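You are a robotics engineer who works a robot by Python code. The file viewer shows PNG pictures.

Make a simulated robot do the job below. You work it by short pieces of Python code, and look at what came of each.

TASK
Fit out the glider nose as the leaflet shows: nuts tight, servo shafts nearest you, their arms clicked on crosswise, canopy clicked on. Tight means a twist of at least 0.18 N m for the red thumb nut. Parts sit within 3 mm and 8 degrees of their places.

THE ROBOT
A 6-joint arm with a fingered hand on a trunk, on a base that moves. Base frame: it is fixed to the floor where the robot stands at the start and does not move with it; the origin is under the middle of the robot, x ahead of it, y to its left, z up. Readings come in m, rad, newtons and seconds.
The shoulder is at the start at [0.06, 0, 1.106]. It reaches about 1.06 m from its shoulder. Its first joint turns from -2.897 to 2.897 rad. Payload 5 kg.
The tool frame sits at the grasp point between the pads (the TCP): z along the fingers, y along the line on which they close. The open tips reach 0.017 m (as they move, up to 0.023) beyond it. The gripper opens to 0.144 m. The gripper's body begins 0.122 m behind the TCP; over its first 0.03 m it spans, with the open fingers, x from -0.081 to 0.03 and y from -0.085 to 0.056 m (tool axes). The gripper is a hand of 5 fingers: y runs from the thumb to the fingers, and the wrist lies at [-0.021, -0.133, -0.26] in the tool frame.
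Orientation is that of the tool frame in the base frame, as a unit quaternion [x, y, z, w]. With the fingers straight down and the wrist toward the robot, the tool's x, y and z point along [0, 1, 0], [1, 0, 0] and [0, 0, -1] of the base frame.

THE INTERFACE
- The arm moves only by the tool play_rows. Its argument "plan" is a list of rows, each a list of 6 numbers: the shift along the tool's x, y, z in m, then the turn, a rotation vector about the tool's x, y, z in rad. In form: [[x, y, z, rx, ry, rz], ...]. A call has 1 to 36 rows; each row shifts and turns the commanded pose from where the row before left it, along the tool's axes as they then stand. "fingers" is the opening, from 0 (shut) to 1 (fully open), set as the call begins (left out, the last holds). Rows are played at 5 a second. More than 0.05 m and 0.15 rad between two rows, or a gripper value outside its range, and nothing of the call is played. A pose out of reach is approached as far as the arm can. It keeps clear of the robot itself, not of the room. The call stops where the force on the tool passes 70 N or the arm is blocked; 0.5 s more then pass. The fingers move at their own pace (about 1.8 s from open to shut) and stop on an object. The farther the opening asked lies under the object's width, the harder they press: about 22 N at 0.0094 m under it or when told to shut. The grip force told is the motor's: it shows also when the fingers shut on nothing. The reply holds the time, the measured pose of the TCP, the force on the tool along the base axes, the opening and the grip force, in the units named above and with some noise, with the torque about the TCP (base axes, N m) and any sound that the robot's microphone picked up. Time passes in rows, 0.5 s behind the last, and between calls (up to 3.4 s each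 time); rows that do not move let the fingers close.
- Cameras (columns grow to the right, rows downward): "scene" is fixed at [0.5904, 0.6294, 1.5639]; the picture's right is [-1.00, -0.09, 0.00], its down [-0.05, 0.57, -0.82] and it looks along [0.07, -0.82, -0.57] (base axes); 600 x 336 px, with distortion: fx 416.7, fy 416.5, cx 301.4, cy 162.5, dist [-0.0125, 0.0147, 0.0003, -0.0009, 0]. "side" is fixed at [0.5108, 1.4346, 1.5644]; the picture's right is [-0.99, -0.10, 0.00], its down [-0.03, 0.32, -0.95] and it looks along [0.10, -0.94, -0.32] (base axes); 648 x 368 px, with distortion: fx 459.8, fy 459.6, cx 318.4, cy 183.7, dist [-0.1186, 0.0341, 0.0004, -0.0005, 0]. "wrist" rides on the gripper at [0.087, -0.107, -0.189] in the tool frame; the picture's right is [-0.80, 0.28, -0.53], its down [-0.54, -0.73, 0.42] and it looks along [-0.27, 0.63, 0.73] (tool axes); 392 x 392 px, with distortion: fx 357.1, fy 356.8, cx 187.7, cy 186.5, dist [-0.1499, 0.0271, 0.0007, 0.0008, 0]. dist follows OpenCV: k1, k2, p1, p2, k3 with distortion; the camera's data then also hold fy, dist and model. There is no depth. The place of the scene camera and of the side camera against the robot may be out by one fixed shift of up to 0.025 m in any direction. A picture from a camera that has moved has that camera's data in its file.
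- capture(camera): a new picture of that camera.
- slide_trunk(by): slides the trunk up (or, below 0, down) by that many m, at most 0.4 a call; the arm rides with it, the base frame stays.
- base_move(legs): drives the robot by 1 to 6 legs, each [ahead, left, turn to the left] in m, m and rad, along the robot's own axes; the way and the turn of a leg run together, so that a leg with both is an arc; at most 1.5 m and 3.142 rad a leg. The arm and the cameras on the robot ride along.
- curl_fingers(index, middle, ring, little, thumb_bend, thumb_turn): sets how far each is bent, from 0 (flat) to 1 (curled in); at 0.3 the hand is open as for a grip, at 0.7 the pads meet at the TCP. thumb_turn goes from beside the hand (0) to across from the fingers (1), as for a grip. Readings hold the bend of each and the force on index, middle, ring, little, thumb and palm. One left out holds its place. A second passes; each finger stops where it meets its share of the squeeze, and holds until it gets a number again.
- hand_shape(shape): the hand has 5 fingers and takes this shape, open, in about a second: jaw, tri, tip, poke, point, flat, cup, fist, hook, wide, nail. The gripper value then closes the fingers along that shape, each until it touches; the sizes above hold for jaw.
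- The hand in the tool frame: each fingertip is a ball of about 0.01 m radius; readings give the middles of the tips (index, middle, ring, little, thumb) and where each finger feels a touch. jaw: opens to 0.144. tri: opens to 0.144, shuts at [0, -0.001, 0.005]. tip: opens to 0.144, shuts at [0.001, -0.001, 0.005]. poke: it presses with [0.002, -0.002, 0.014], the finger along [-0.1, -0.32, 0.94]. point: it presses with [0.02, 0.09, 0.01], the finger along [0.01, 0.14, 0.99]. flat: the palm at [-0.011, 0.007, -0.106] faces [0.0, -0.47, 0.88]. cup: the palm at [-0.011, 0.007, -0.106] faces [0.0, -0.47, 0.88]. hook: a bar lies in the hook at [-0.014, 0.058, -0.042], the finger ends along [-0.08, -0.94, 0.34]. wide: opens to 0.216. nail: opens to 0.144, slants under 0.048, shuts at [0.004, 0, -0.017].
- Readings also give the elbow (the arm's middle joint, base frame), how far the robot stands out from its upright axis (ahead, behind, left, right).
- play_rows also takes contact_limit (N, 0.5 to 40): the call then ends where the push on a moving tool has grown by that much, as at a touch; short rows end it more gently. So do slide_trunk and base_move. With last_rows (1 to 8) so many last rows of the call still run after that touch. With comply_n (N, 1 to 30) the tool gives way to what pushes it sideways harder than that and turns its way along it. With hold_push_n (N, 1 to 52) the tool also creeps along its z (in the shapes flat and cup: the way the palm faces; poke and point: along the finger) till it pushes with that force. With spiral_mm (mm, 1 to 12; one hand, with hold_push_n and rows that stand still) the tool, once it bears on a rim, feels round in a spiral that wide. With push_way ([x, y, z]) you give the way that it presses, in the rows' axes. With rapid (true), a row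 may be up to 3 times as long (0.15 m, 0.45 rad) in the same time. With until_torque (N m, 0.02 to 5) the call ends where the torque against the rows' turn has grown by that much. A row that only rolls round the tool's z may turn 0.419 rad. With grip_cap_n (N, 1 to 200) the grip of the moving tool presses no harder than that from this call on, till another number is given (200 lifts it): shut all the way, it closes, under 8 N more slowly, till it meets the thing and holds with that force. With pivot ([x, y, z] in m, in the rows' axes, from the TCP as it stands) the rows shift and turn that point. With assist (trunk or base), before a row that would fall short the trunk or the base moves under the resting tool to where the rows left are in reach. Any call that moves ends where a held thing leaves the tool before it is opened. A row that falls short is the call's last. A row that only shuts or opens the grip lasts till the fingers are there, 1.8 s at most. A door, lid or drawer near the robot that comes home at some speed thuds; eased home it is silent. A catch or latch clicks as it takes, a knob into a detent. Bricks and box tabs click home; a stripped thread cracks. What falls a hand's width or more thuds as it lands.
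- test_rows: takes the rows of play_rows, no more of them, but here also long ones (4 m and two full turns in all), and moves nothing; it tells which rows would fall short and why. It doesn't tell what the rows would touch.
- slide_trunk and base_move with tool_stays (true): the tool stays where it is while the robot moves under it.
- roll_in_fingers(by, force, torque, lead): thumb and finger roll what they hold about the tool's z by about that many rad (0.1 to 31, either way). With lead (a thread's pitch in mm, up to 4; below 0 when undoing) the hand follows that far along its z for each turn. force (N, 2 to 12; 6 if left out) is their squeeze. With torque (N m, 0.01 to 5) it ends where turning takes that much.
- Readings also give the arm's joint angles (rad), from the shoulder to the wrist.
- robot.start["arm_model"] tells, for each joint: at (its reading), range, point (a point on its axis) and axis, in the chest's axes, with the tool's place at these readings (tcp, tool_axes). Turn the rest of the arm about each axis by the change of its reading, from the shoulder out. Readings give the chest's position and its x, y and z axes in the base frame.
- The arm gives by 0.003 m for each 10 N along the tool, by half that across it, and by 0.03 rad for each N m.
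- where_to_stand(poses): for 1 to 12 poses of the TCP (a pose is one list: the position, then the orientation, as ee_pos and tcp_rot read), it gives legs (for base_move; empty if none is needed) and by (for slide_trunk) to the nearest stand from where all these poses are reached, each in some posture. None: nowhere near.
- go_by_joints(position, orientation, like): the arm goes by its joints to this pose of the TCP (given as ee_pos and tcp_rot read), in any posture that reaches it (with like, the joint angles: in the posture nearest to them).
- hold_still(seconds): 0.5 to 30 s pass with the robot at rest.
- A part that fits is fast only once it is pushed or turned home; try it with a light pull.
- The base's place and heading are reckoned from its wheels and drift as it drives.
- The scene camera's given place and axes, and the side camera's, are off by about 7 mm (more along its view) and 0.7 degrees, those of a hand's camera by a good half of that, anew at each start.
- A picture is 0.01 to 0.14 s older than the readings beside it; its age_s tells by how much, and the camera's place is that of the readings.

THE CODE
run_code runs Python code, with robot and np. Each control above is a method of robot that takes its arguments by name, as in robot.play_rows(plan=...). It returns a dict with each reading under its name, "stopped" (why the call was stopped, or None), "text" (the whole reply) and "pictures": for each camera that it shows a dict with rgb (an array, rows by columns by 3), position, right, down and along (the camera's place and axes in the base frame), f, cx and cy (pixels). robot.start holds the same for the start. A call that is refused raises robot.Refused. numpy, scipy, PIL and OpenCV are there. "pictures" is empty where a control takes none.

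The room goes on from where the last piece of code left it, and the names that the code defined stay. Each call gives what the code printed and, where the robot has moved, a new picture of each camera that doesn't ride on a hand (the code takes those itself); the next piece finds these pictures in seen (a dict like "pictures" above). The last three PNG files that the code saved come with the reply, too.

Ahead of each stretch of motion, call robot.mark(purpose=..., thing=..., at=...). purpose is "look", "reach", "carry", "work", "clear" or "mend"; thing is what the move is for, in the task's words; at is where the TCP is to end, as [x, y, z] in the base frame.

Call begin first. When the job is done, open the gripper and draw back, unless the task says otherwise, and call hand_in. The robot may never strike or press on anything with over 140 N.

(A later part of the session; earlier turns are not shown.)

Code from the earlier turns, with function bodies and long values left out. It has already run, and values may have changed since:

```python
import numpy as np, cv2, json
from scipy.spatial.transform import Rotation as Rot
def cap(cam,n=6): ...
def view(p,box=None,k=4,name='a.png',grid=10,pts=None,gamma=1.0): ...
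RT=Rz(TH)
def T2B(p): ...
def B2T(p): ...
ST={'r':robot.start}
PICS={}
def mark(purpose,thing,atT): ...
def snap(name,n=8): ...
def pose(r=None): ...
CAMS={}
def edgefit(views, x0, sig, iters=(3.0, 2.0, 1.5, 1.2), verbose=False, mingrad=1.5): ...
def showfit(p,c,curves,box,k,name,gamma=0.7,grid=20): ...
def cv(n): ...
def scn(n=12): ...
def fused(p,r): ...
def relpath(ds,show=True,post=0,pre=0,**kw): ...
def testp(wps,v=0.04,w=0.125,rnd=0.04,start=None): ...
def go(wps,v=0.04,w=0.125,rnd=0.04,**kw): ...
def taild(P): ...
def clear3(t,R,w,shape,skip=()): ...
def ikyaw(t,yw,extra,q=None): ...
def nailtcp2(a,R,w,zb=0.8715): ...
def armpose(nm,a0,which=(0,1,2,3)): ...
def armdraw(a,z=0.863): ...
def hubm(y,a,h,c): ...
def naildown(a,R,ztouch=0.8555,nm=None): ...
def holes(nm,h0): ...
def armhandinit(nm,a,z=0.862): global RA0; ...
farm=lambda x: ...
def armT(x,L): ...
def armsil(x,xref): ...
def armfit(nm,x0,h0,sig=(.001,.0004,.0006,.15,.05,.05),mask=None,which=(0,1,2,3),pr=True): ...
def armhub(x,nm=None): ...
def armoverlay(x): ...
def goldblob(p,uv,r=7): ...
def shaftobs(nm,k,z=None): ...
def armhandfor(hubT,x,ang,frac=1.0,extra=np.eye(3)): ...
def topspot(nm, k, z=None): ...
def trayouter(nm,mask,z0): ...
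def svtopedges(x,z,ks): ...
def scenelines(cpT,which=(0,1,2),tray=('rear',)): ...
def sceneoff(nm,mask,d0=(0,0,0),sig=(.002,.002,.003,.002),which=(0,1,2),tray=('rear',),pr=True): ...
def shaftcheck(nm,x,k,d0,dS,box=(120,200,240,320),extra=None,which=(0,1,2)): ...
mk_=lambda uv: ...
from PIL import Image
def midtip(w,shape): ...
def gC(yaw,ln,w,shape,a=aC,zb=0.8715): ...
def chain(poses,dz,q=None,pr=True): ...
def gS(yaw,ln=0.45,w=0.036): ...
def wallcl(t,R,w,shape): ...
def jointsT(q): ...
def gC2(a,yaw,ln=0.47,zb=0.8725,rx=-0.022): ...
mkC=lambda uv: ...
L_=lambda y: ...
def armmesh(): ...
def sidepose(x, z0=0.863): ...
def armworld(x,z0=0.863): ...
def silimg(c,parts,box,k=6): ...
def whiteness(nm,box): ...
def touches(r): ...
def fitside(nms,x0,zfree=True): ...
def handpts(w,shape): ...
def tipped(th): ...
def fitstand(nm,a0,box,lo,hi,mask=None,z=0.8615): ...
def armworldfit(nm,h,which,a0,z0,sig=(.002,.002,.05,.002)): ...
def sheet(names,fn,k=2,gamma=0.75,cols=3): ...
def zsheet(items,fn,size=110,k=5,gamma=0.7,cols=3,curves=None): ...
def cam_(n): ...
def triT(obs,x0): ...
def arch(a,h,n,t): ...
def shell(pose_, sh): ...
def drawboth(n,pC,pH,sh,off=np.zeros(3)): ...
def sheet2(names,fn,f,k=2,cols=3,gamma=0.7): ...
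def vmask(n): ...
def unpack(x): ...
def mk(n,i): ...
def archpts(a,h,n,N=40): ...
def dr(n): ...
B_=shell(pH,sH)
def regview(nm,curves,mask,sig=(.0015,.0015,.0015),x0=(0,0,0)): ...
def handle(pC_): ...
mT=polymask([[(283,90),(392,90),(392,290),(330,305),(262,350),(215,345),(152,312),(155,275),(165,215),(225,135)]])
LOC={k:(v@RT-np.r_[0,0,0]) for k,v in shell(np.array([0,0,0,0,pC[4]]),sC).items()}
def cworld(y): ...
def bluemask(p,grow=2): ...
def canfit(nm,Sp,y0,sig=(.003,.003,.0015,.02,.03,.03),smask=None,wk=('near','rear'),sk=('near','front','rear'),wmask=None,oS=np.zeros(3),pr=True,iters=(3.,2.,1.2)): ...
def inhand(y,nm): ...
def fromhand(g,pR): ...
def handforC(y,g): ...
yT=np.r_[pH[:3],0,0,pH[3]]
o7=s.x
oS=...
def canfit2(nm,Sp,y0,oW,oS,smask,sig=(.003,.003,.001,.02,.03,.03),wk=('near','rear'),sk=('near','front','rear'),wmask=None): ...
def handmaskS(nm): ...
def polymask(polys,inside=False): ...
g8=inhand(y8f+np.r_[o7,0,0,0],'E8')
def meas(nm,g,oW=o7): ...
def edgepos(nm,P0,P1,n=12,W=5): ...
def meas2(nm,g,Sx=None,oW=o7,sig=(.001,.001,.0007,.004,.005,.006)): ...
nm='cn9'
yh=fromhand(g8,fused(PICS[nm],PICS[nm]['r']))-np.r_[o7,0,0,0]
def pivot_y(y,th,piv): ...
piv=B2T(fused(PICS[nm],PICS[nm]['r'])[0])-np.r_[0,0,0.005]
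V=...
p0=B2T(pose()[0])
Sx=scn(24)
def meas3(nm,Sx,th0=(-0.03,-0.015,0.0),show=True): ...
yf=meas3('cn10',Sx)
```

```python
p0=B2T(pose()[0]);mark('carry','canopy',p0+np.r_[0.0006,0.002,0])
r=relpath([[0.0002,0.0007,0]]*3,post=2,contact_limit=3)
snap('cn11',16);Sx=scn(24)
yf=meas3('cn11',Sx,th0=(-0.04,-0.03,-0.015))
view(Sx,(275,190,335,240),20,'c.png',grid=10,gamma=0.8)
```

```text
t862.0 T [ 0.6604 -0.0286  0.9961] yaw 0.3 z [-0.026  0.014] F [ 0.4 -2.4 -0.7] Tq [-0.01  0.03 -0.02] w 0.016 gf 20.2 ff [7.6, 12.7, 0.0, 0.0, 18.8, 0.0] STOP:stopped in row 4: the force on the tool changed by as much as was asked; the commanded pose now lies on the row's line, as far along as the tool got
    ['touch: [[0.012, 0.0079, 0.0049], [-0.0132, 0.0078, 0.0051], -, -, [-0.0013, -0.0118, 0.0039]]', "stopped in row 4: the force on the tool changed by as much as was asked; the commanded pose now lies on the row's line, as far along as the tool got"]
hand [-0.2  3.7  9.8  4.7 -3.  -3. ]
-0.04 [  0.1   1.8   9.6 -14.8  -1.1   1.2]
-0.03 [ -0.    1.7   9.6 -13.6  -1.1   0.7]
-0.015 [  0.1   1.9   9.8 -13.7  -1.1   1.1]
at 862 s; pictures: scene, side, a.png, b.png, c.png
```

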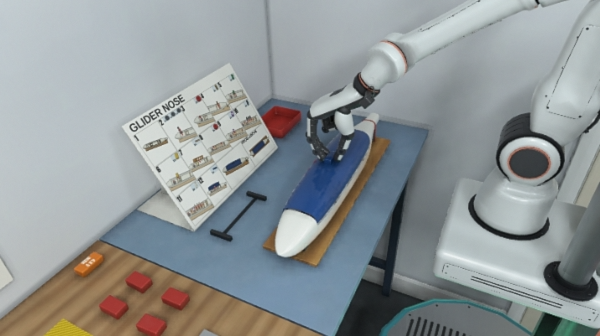

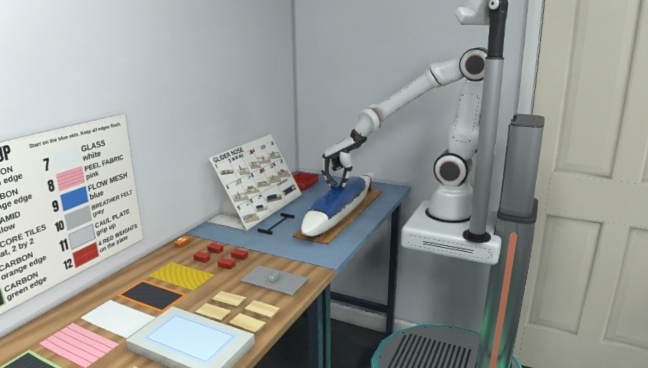

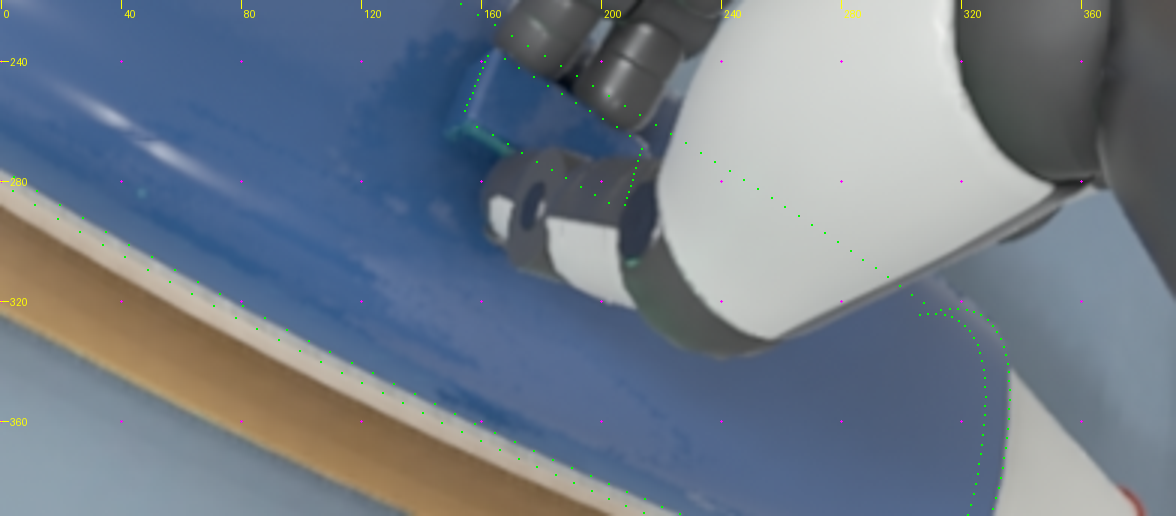

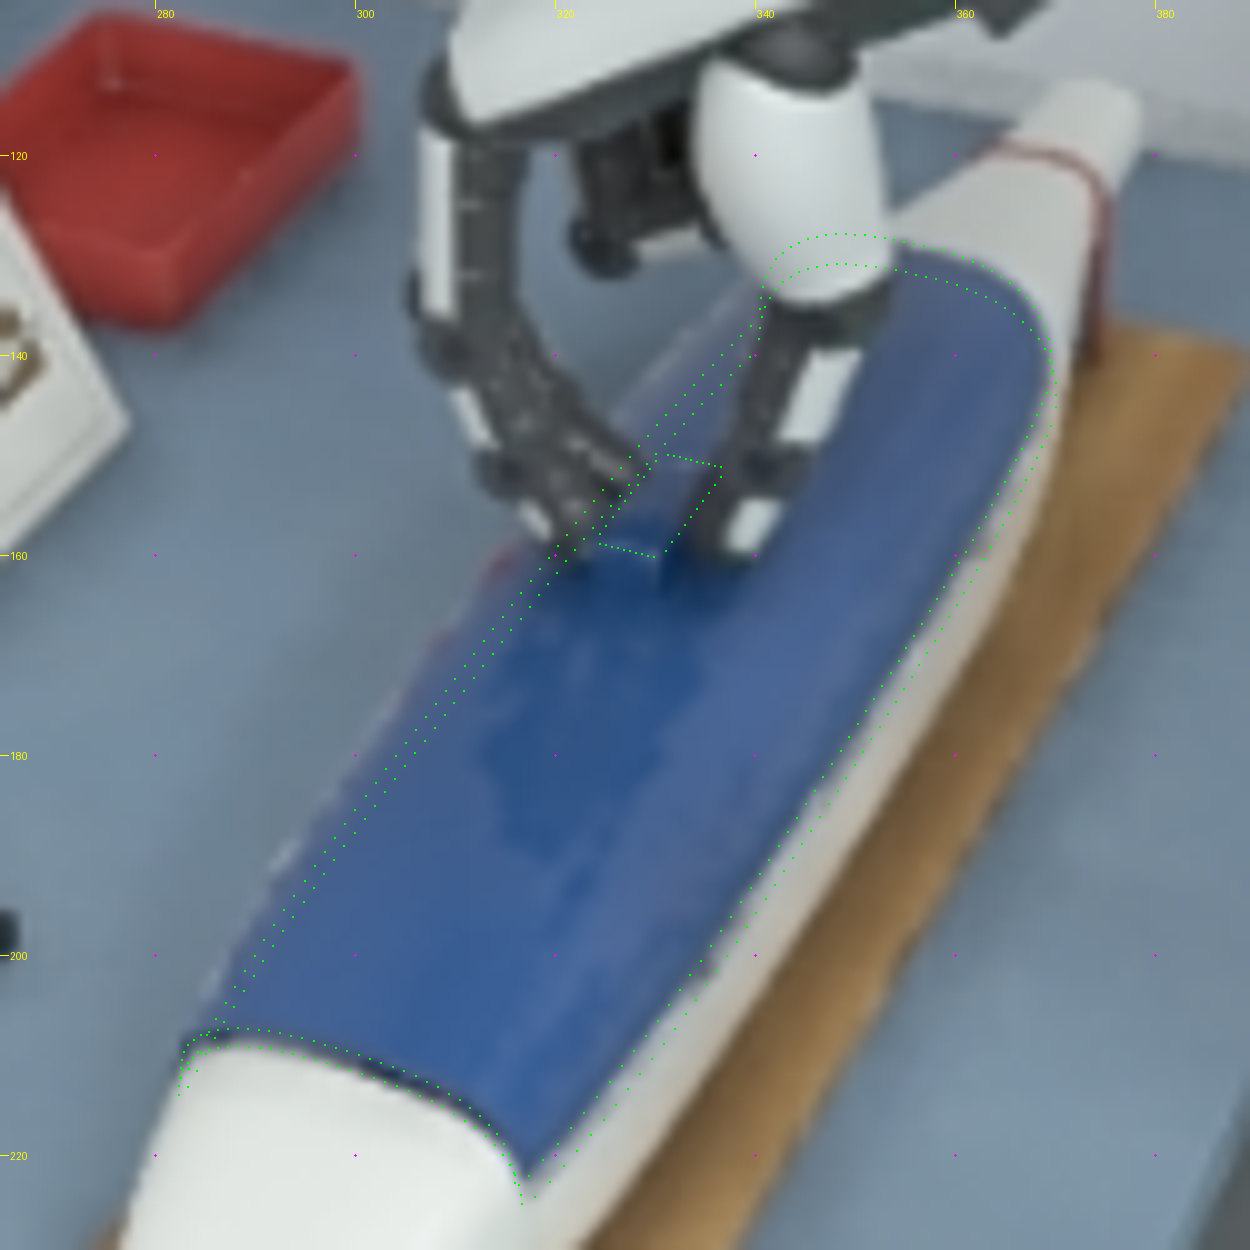

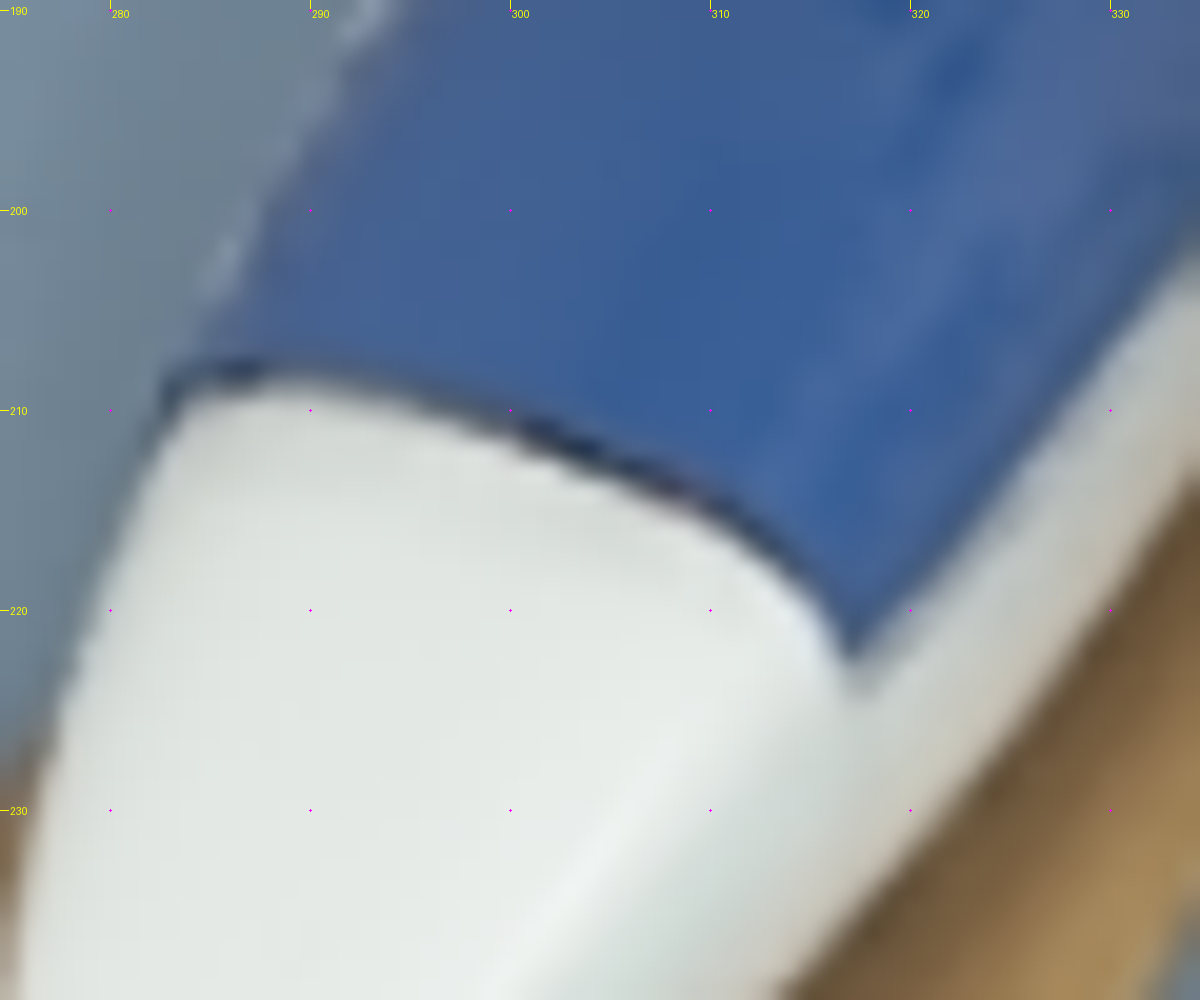

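```python
p0=B2T(pose()[0]);mark('carry','canopy',p0+np.r_[0,-0.0008,-0.0105])
r=relpath([[0,-0.0008,-0.0015]]+[[0,0,-0.003]]*3,post=1,contact_limit=5)
snap('cn12',16);Sx=scn(24)
yf=meas3('cn12',Sx,th0=(-0.02,-0.01,0.0))
```

```text
t863.8 T [ 0.658  -0.03    0.9869] yaw 0.3 z [-0.025  0.015] F [-0.7 -2.5 -0.6] Tq [-0.02 -0.05 -0.01] w 0.0159 gf 20.4 ff [7.4, 11.2, 0.1, 0.1, 18.6, 0.0] STOP:stopped in row 5: the force on the tool changed by as much as was asked; the commanded pose now lies on the row's line, as far along as the tool got
    ['touch: [[0.0116, 0.0083, 0.0052], [-0.0124, 0.0078, 0.0063], -, -, [-0.0011, -0.0121, 0.0045]]', 'heard: snap', "stopped in row 5: the force on the tool changed by as much as was asked; the commanded pose now lies on the row's line, as far along as the tool got"]
hand [-2.5  2.5  0.5  5.5 -4.3 -2.9]
-0.02 [ -1.9   2.3   0.4 -12.2  -4.3   1.2]
-0.01 [ -1.9   2.3   0.5 -11.8  -4.3   1.2]
0.0 [ -1.9   2.2   0.6 -10.7  -4.2   0.8]
at 864 s; pictures: scene, side, a.png, b.png
```

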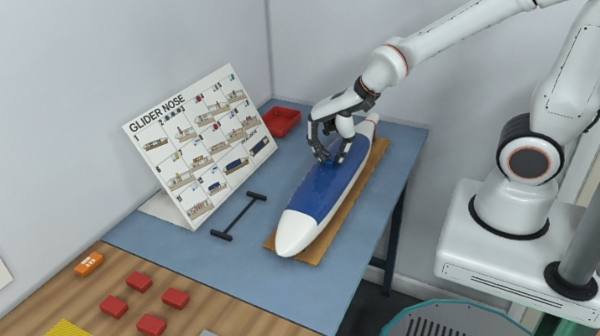

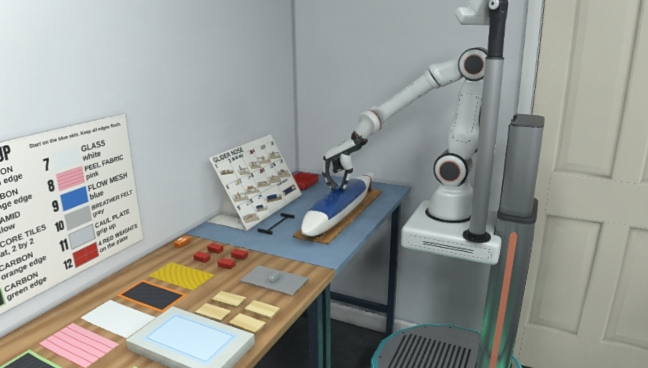

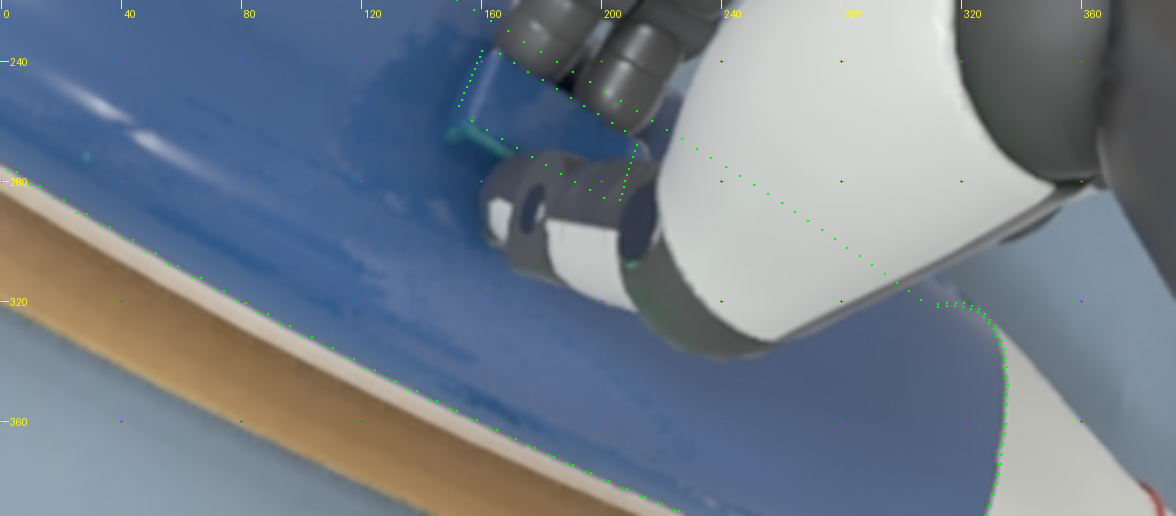

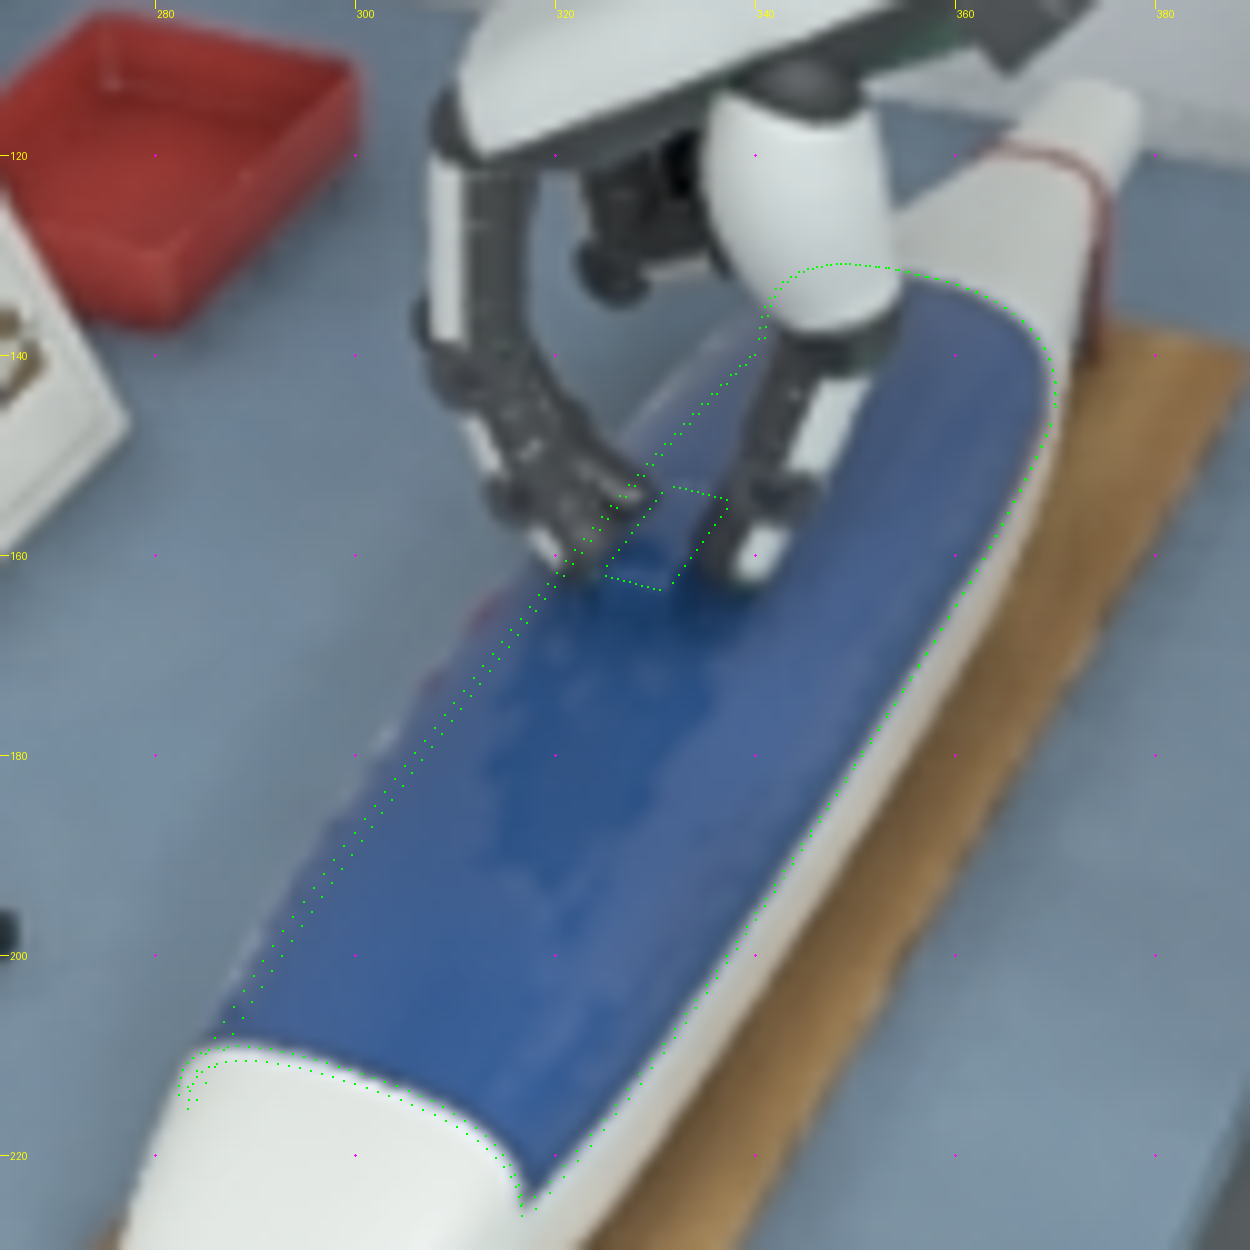

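```python
p0=B2T(pose()[0]);mark('work','canopy',p0+np.r_[0,0,-0.001])
r=relpath([[0,-0.0003,-0.001]]*3,post=2,contact_limit=9)
```

```text
t865.2 T [ 0.659  -0.0304  0.9876] yaw 0.3 z [-0.024  0.016] F [-2.5  0.2  2.2] Tq [ 0.03 -0.1  -0.01] w 0.0154 gf 20.1 ff [10.9, 8.6, 0.1, 0.0, 18.8, 0.0] STOP:stopped in row 5: the force on the tool changed by as much as was asked; the commanded pose now lies on the row's line, as far along as the tool got
    ['mean force: [-1.93, 3.18, 8.16]', 'touch: [[0.0105, 0.0102, 0.0078], [-0.0124, 0.0072, 0.0058], -, -, [-0.0002, -0.0133, 0.0037]]', "stopped in row 5: the force on the tool changed by as much as was asked; the commanded pose now lies on the row's line, as far along as the tool got"]
at 865 s; pictures: scene, side
```

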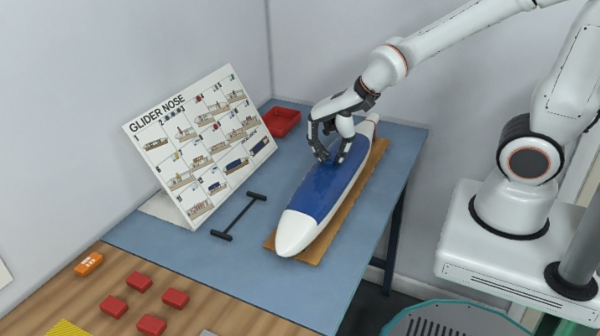

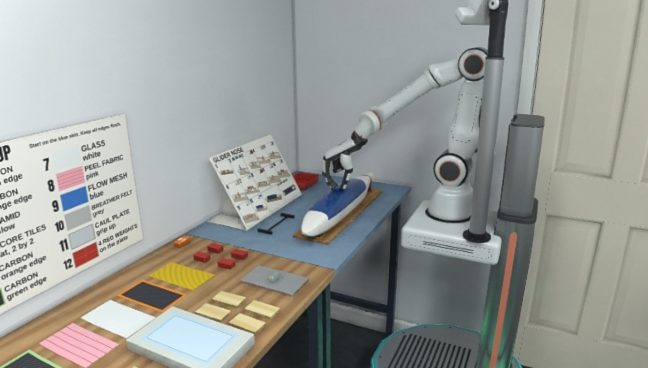

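```python
snap('cn13',12)
p0=B2T(pose()[0]);mark('work','canopy',p0+np.r_[0,0,0.001])
r=relpath([[0,0,0.0005]]*4,post=3,contact_limit=5)
snap('cn14',16);Sx=scn(24)
yf=meas3('cn14',Sx,th0=(-0.01,0.0))
```

```text
t866.7 T [ 0.659  -0.0302  0.988 ] yaw 0.3 z [-0.025  0.016] F [-3.1 -0.4 -1.9] Tq [ 0.06 -0.04  0.  ] w 0.0152 gf 19.9 ff [8.3, 8.3, 0.0, 0.0, 18.1, 0.0] 
    ['mean force: [-2.05, 1.31, -1.46]', 'touch: [[0.0122, 0.008, 0.0066], [-0.0128, 0.0068, 0.0053], -, -, [0.0001, -0.0132, 0.0043]]']
hand [-1.5  2.3  1.6  7.  -4.7 -2.6]
-0.01 [-0.8  2.   1.6 -9.  -3.8  3. ]
0.0 [-0.8  2.1  1.7 -8.7 -3.9  2.8]
at 867 s; pictures: scene, side, a.png, b.png
```

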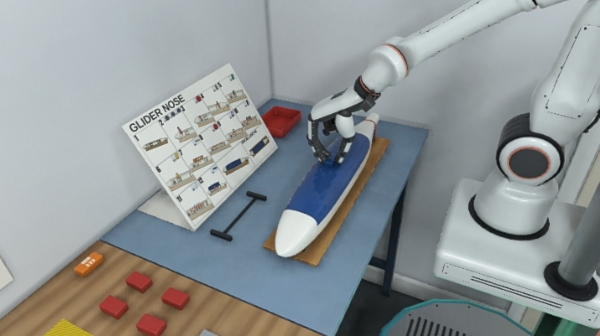

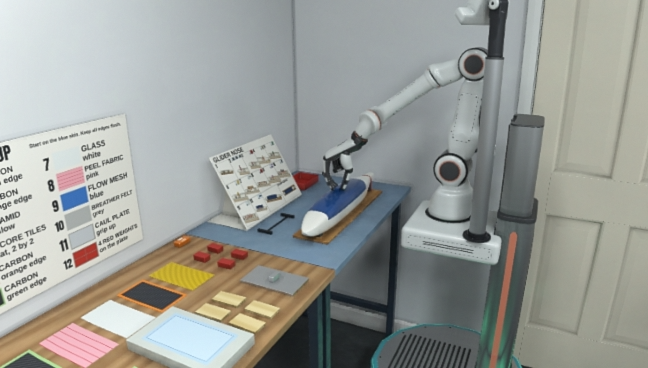

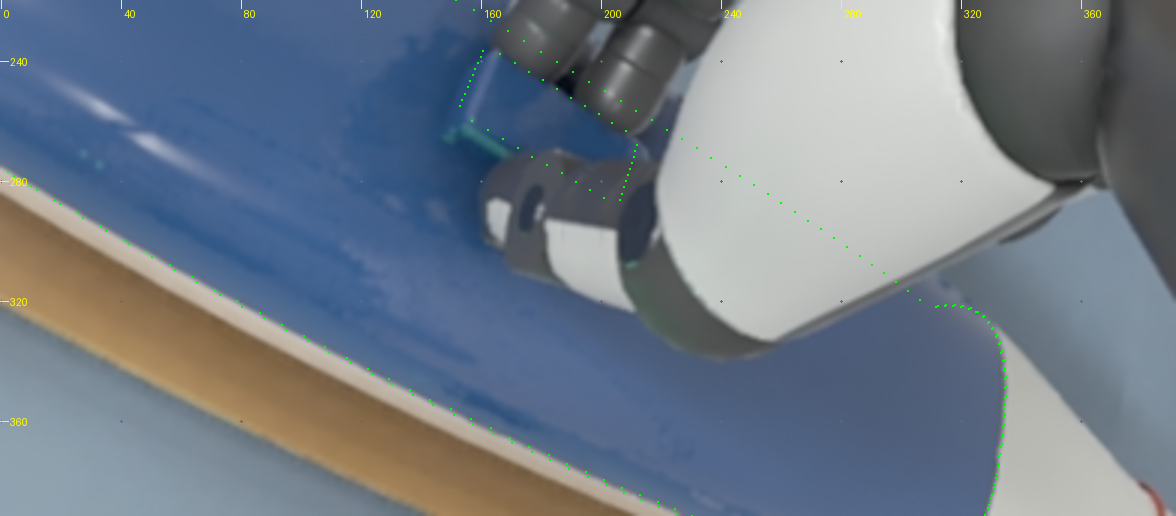

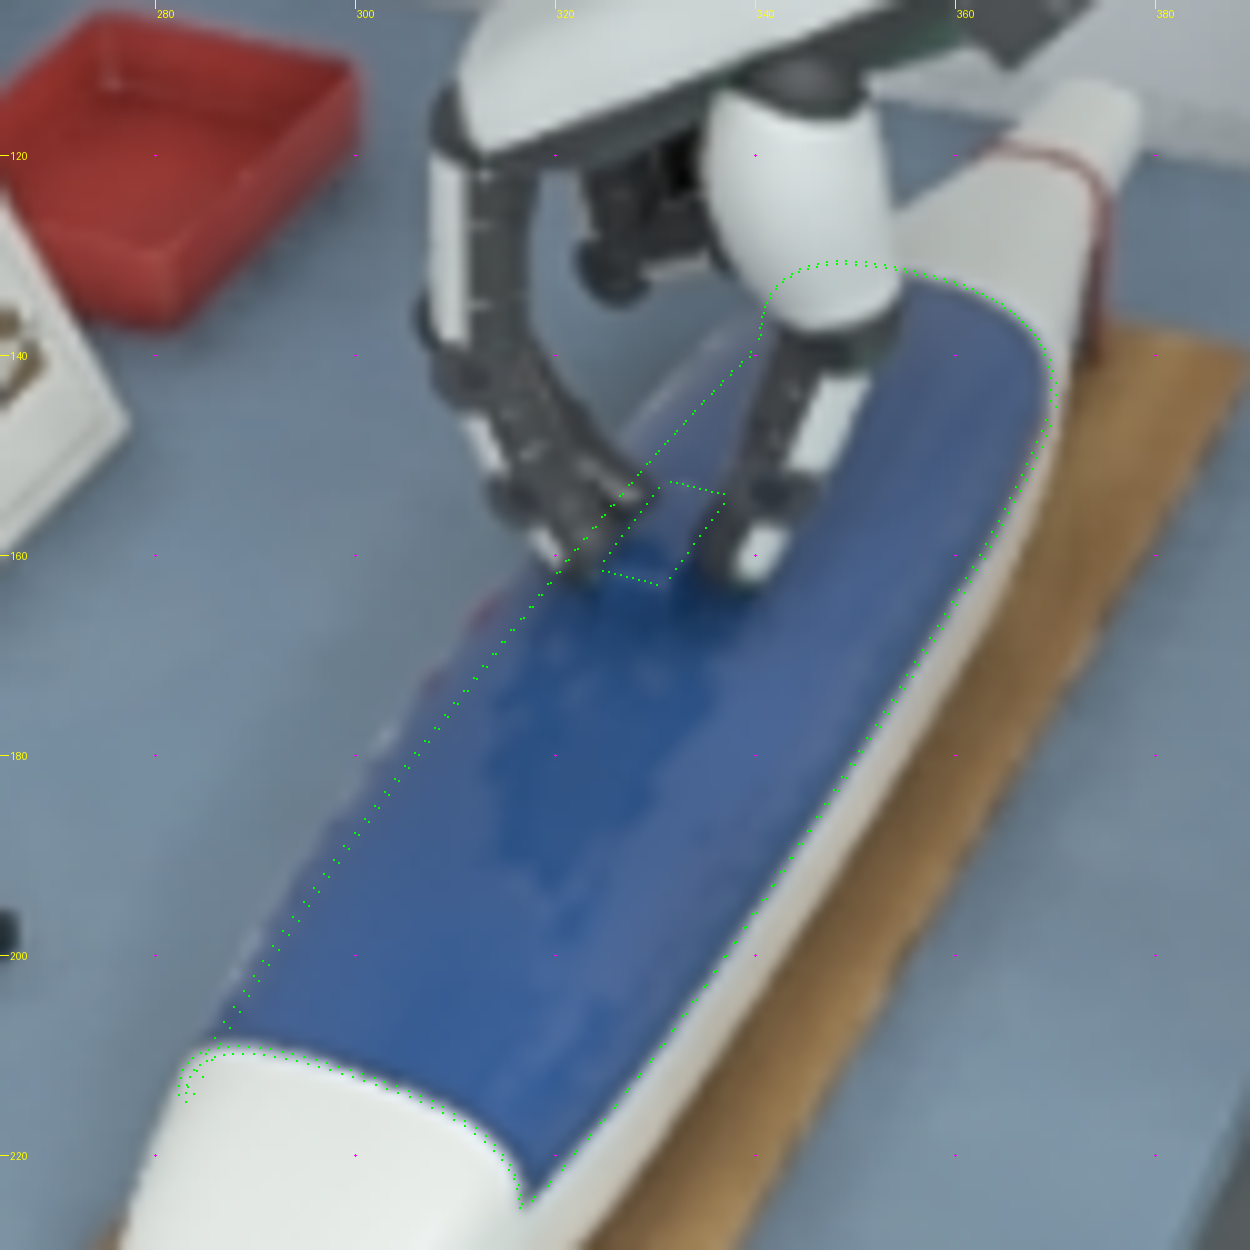

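```python
ks=list(PICS)[-14:]
for k in ks:
    rr=PICS[k]['r'];print(k,rr['t'],B2T(rr['ee_pos']).round(4),B2T(rr['ft_force']).round(1),rr['grip_width'],[l for l in rr['text'].split('\n') if 'mean' in l])
print(ST['r']['text'])
```

```text
E2 846.0 [ 0.8332 -0.0519  0.9431] [0.2 0.1 0.3] 0.0326 []
E3 848.5 [ 0.8295 -0.053   0.9218] [-0.7  0.3  1.7] 0.032 []
E4 850.2 [ 0.8293 -0.0548  0.9222] [-0.5 -0.3  1.2] 0.0156 ['mean force: [-0.13, -0.04, 0.98]']
E5 851.1 [ 0.8308 -0.0525  0.9348] [ 0.3 -0.6 -0.4] 0.0155 []
E6 852.8 [ 0.8295 -0.0532  1.0293] [-0.1  0.2  0.1] 0.0155 []
E7 854.7 [ 0.7063 -0.0295  1.0348] [ 0.5 -0.7 -0.6] 0.0164 []
E8 856.2 [ 0.661  -0.0338  1.0308] [-0.1 -0.1  0.4] 0.0164 []
E9 857.5 [ 0.6608 -0.034   1.0134] [ 0.2 -0.9 -1. ] 0.0164 []
cn9 859.5 [ 0.6613 -0.0329  0.9957] [ 0.2 -0.6  0.3] 0.0155 []
cn10 860.6 [ 0.6608 -0.0309  0.995 ] [ 0.2 -2.   0.7] 0.0155 ['mean force: [-0.44, -1.58, 1.19]']
cn11 862.0 [ 0.6613 -0.0294  0.9958] [ 0.4 -2.4 -0.7] 0.016 []
cn12 863.8 [ 0.6592 -0.0294  0.9863] [-0.7 -2.5 -0.6] 0.0159 []
cn13 865.2 [ 0.6595 -0.0297  0.9864] [-2.5  0.2  2.2] 0.0154 ['mean force: [-1.93, 3.18, 8.16]']
cn14 866.7 [ 0.6595 -0.0297  0.9866] [-3.1 -0.4 -1.9] 0.0152 ['mean force: [-2.05, 1.31, -1.46]']
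t: 866.7
ee_pos: [0.6073, -0.2588, 0.9866]
tcp_rot: [0.82, 0.572, -0.001, -0.015]
ft_force: [-3.1, 0.7, -1.9]
mean force: [-2.05, 1.31, -1.46]
ft_torque: [0.04, -0.06, 0.0]
grip_width: 0.0152
gripper_force: 19.9
shape: tri
bend: [0.67, 0.68, 1.0, 1.0, 0.65, 1.0]
finger forces: [8.3, 8.3, 0.0, 0.0, 18.1, 0.0]
fingertips: [[0.012, 0.0155, 0.0054], [-0.0136, 0.0147, 0.0057], [-0.0362, -0.0056, -0.094], [-0.0516, -0.0072, -0.1001], [0.0001, -0.0211, 0.0037]]
touch: [[0.0122, 0.008, 0.0066], [-0.0128, 0.0068, 0.0053], -, -, [0.0001, -0.0132, 0.0043]]
joint angles: [0.019, -0.246, 0.0, 2.464, 0.01, 0.351, -0.194]
elbow: [0.1523, -0.1097, 1.4662]
joints allow a turn about the tool's z of: [0.0, 0.0]
trunk travel left (down, up): [-0.523, 0.067]
robot x, y, heading: [0.142, -0.1086, -0.359]
stands out: [0.564, 0.319, 0.319, 0.319]
chest position: [0.1411, -0.1072, 1.1152]
chest axes: [[0.936, -0.3519, -0.0002], [0.3519, 0.936, -0.0004], [0.0003, 0.0003, 1.0]]
at 867 s; pictures: none, as the robot has not moved
```

```python
p0,R0=pose();pT=B2T(p0)
def tilt(R,ax,a): return Rot.from_rotvec(T2B(np.array(ax,float))*a).as_matrix()@R
for name,w in {'up':[(pT+np.r_[0,0,0.05],R0),(pT+np.r_[0,0,0.15],R0)],
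 'tilt':[(pT+np.r_[0,0,0.04],R0),(pT+np.r_[-0.04,0,0.17],tilt(R0,[0,1,0],0.35))],
 'tilt-':[(pT+np.r_[0,0,0.04],R0),(pT+np.r_[-0.04,0,0.17],tilt(R0,[0,1,0],-0.35))],
 'left':[(pT+np.r_[0,0,0.04],R0),(pT+np.r_[-0.02,0.12,0.15],R0)]}.items():
    try: print(name,testp(w))
    except Exception as e: print(name,e)
```

```text
up (True, 'every row is in reach\n')
tilt (True, 'every row is in reach\n')
tilt- (False, "would fall short: row 4, 5, 6 (row 4: the arm would meet the robot's body; short by 0.01 m and 0.017 rad; the last pose is in reach with the trunk moved by -0.4 m; with assist the robot looks for a place from which the rows are in reach)\n")
left (True, 'every row is in reach\n')
at 867 s; pictures: scene, side
```

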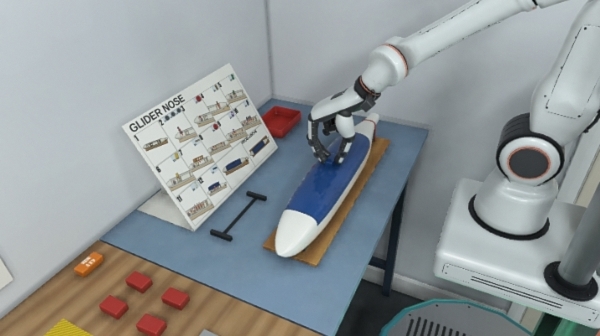

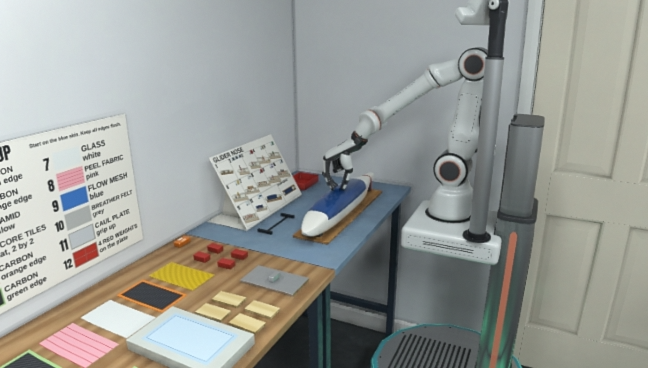

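```python
w=[(pT+np.r_[0,0,0.05],R0),(pT+np.r_[-0.005,0.0,0.16],R0)]
print(testp(w))
mark('clear','canopy',w[-1][0])
r=go(w,v=0.035,pre=2,fingers=0.7)
snap('fin',16);Sx=scn(24)
showfit(PICS['fin'],cv('fin'),[L_+T2B(o7) for L_ in [B_['near'],B_['rear'],B_['front']]],(0,0,392,392),3,'a.png',gamma=0.8,grid=40)
view(Sx,(200,80,410,280),6,'b.png',grid=0,gamma=0.85)
Dx=cap('side',24);view(Dx,(240,150,400,255),8,'c.png',grid=0,gamma=0.85)
```

```text
(True, 'every row is in reach\n')
t870.9 T [ 0.6561 -0.0316  1.149 ] yaw 0.4 z [-0.027  0.015] F [ 0.2  0.7 -0.6] Tq [-0.01  0.03  0.01] w 0.1007 gf 0.0 ff [0.0, 0.0, 0.0, 0.0, 0.1, 0.0]
at 871 s; pictures: scene, side, a.png, b.png, c.png
```

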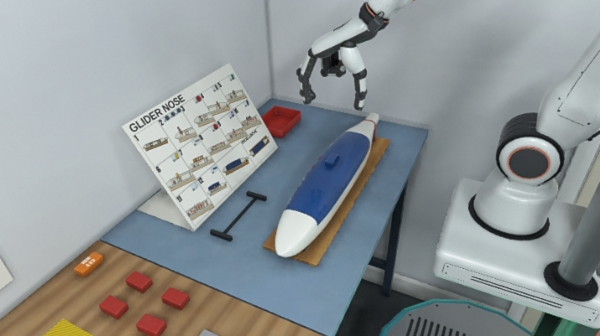

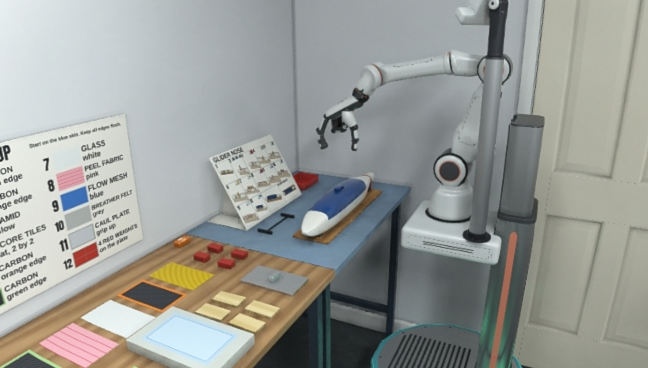

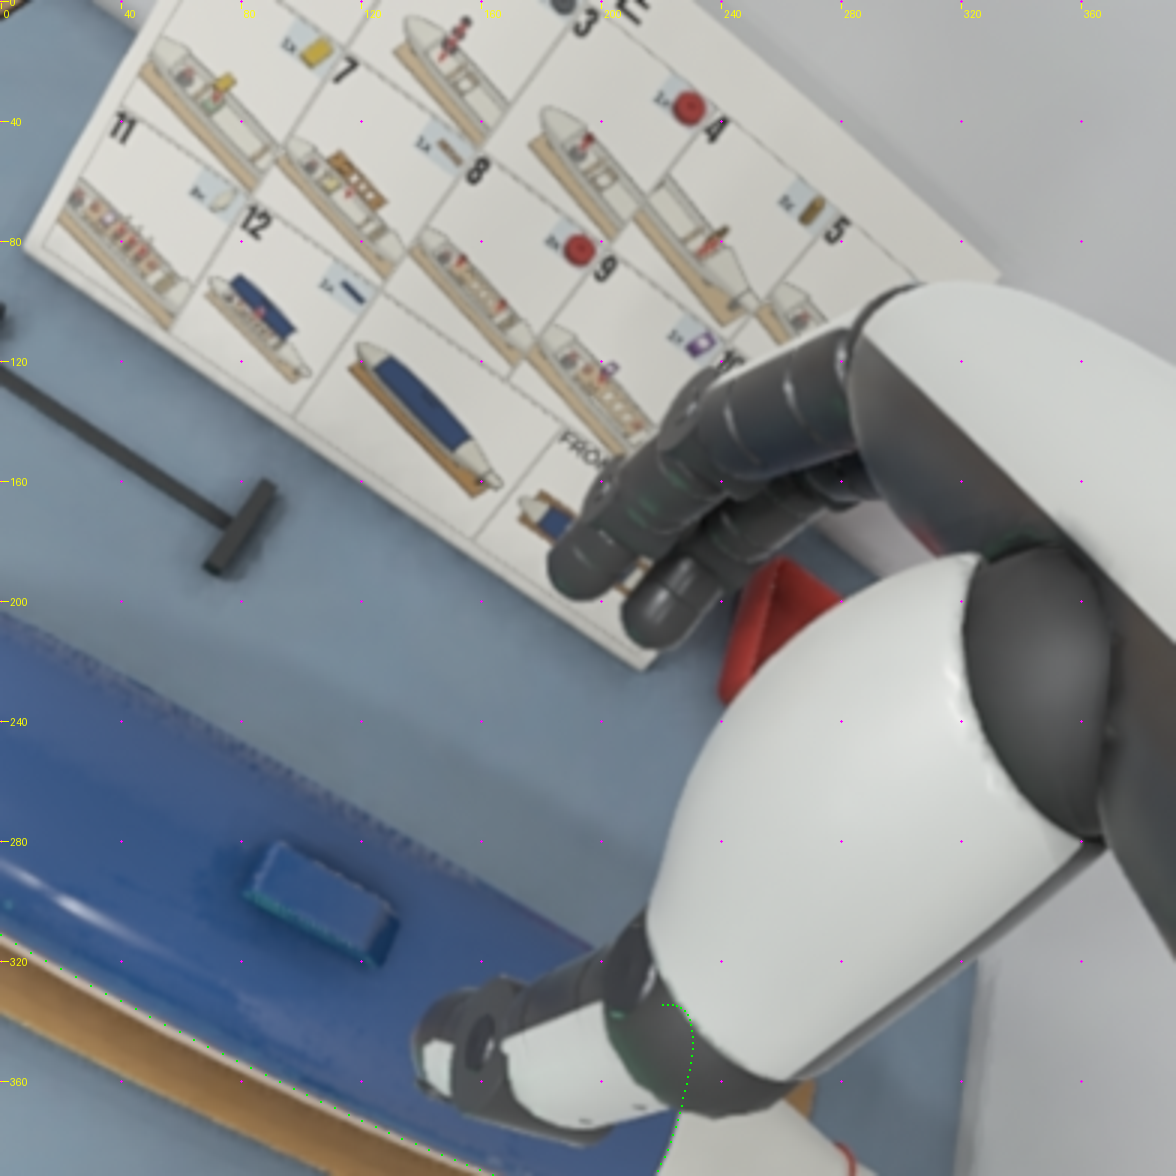

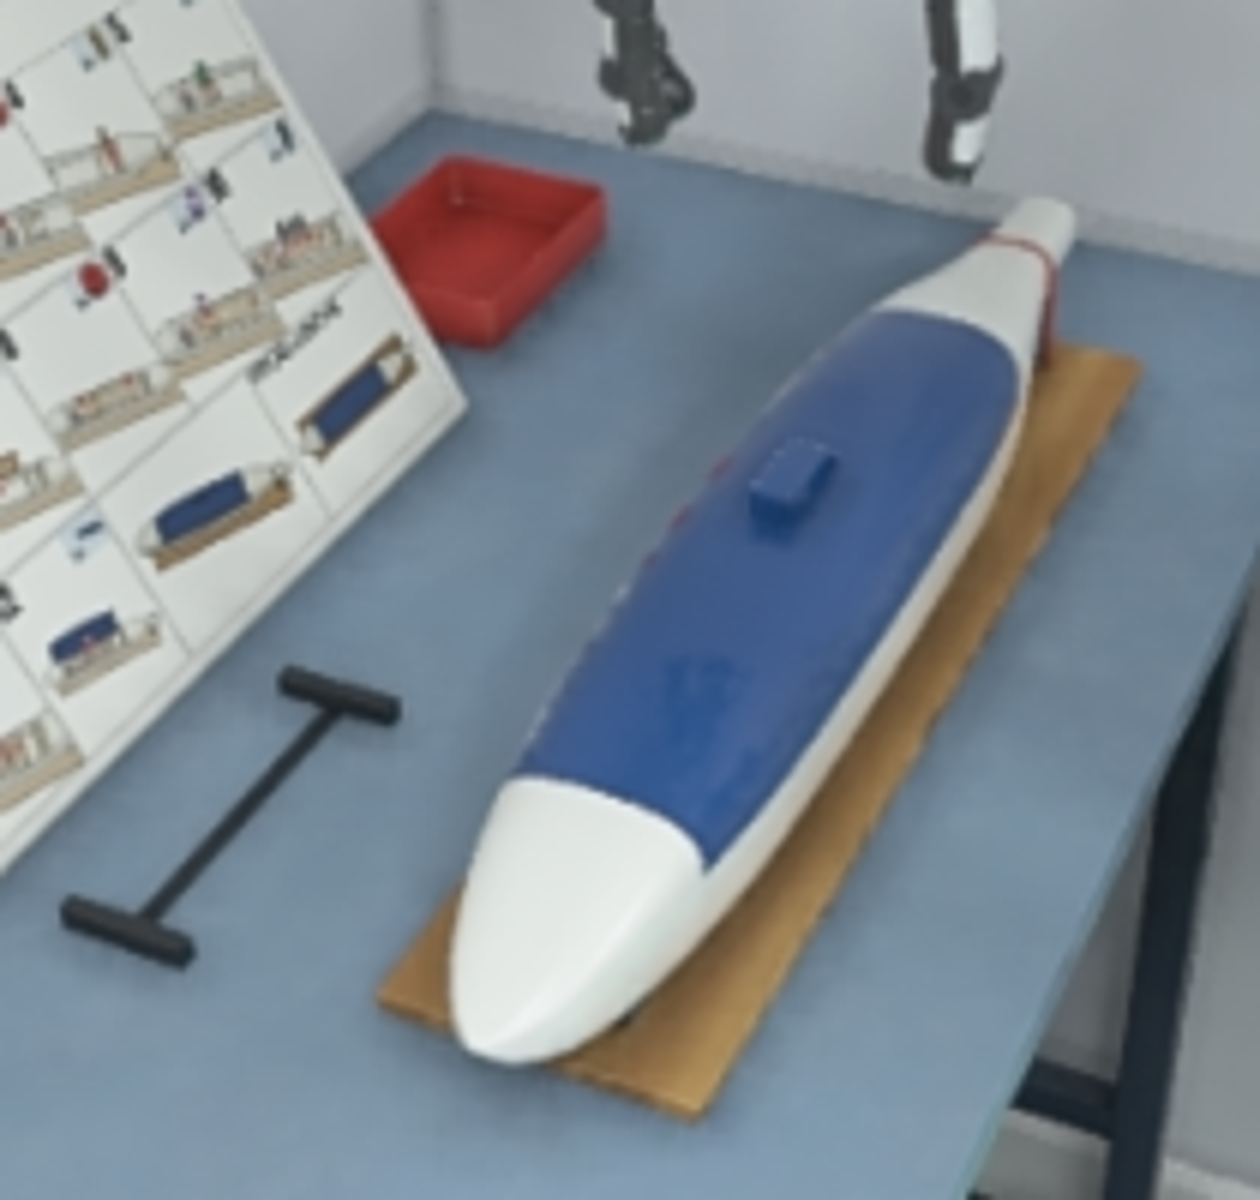

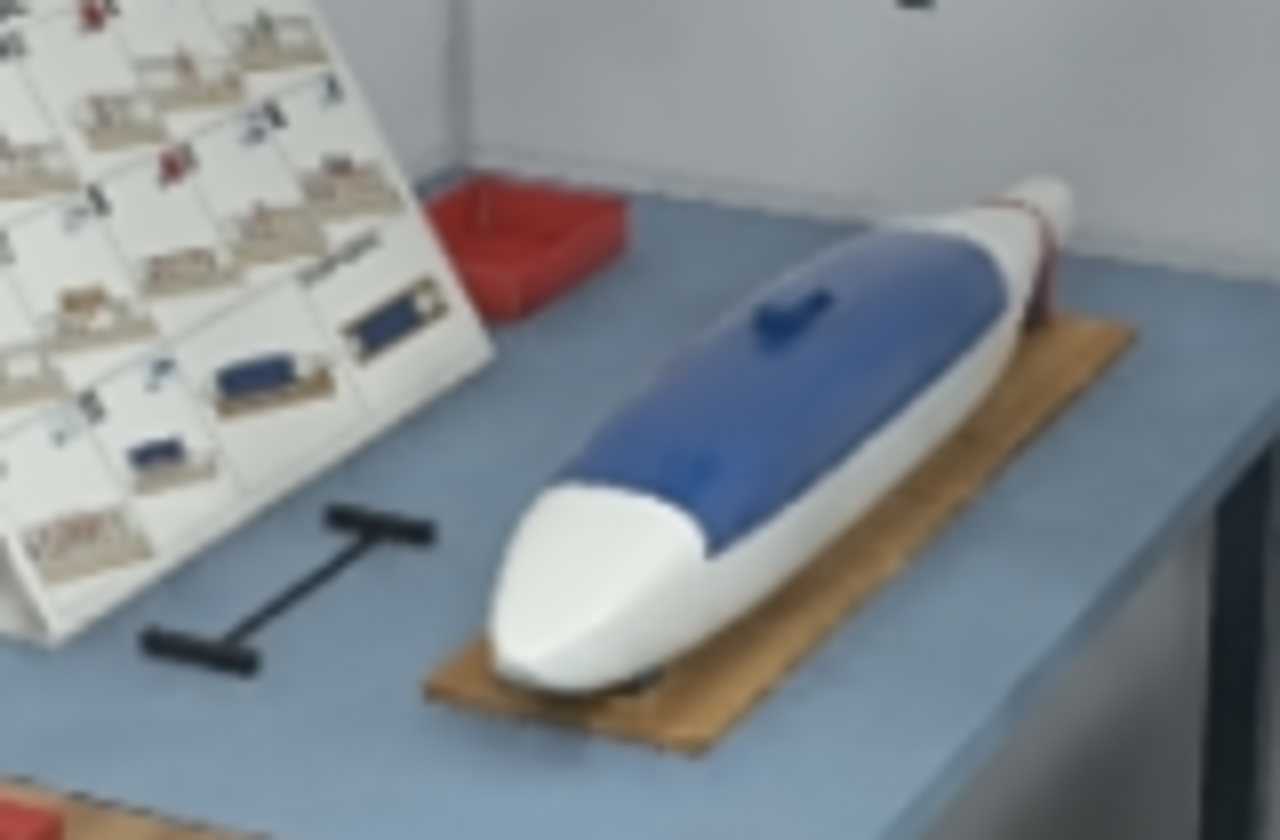

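```python
s0=robot.start['pictures']['scene']['rgb'];s1=Sx['rgb']
Image.fromarray(np.vstack([s0,s1])).resize((1200,1344),Image.BICUBIC).save('a.png')
d0=robot.start['pictures']['side']['rgb'];d1=Dx['rgb']
Image.fromarray(np.vstack([d0,d1])).resize((1296,1472),Image.BICUBIC).save('b.png')
```

```text
at 871 s; pictures: a.png, b.png
```

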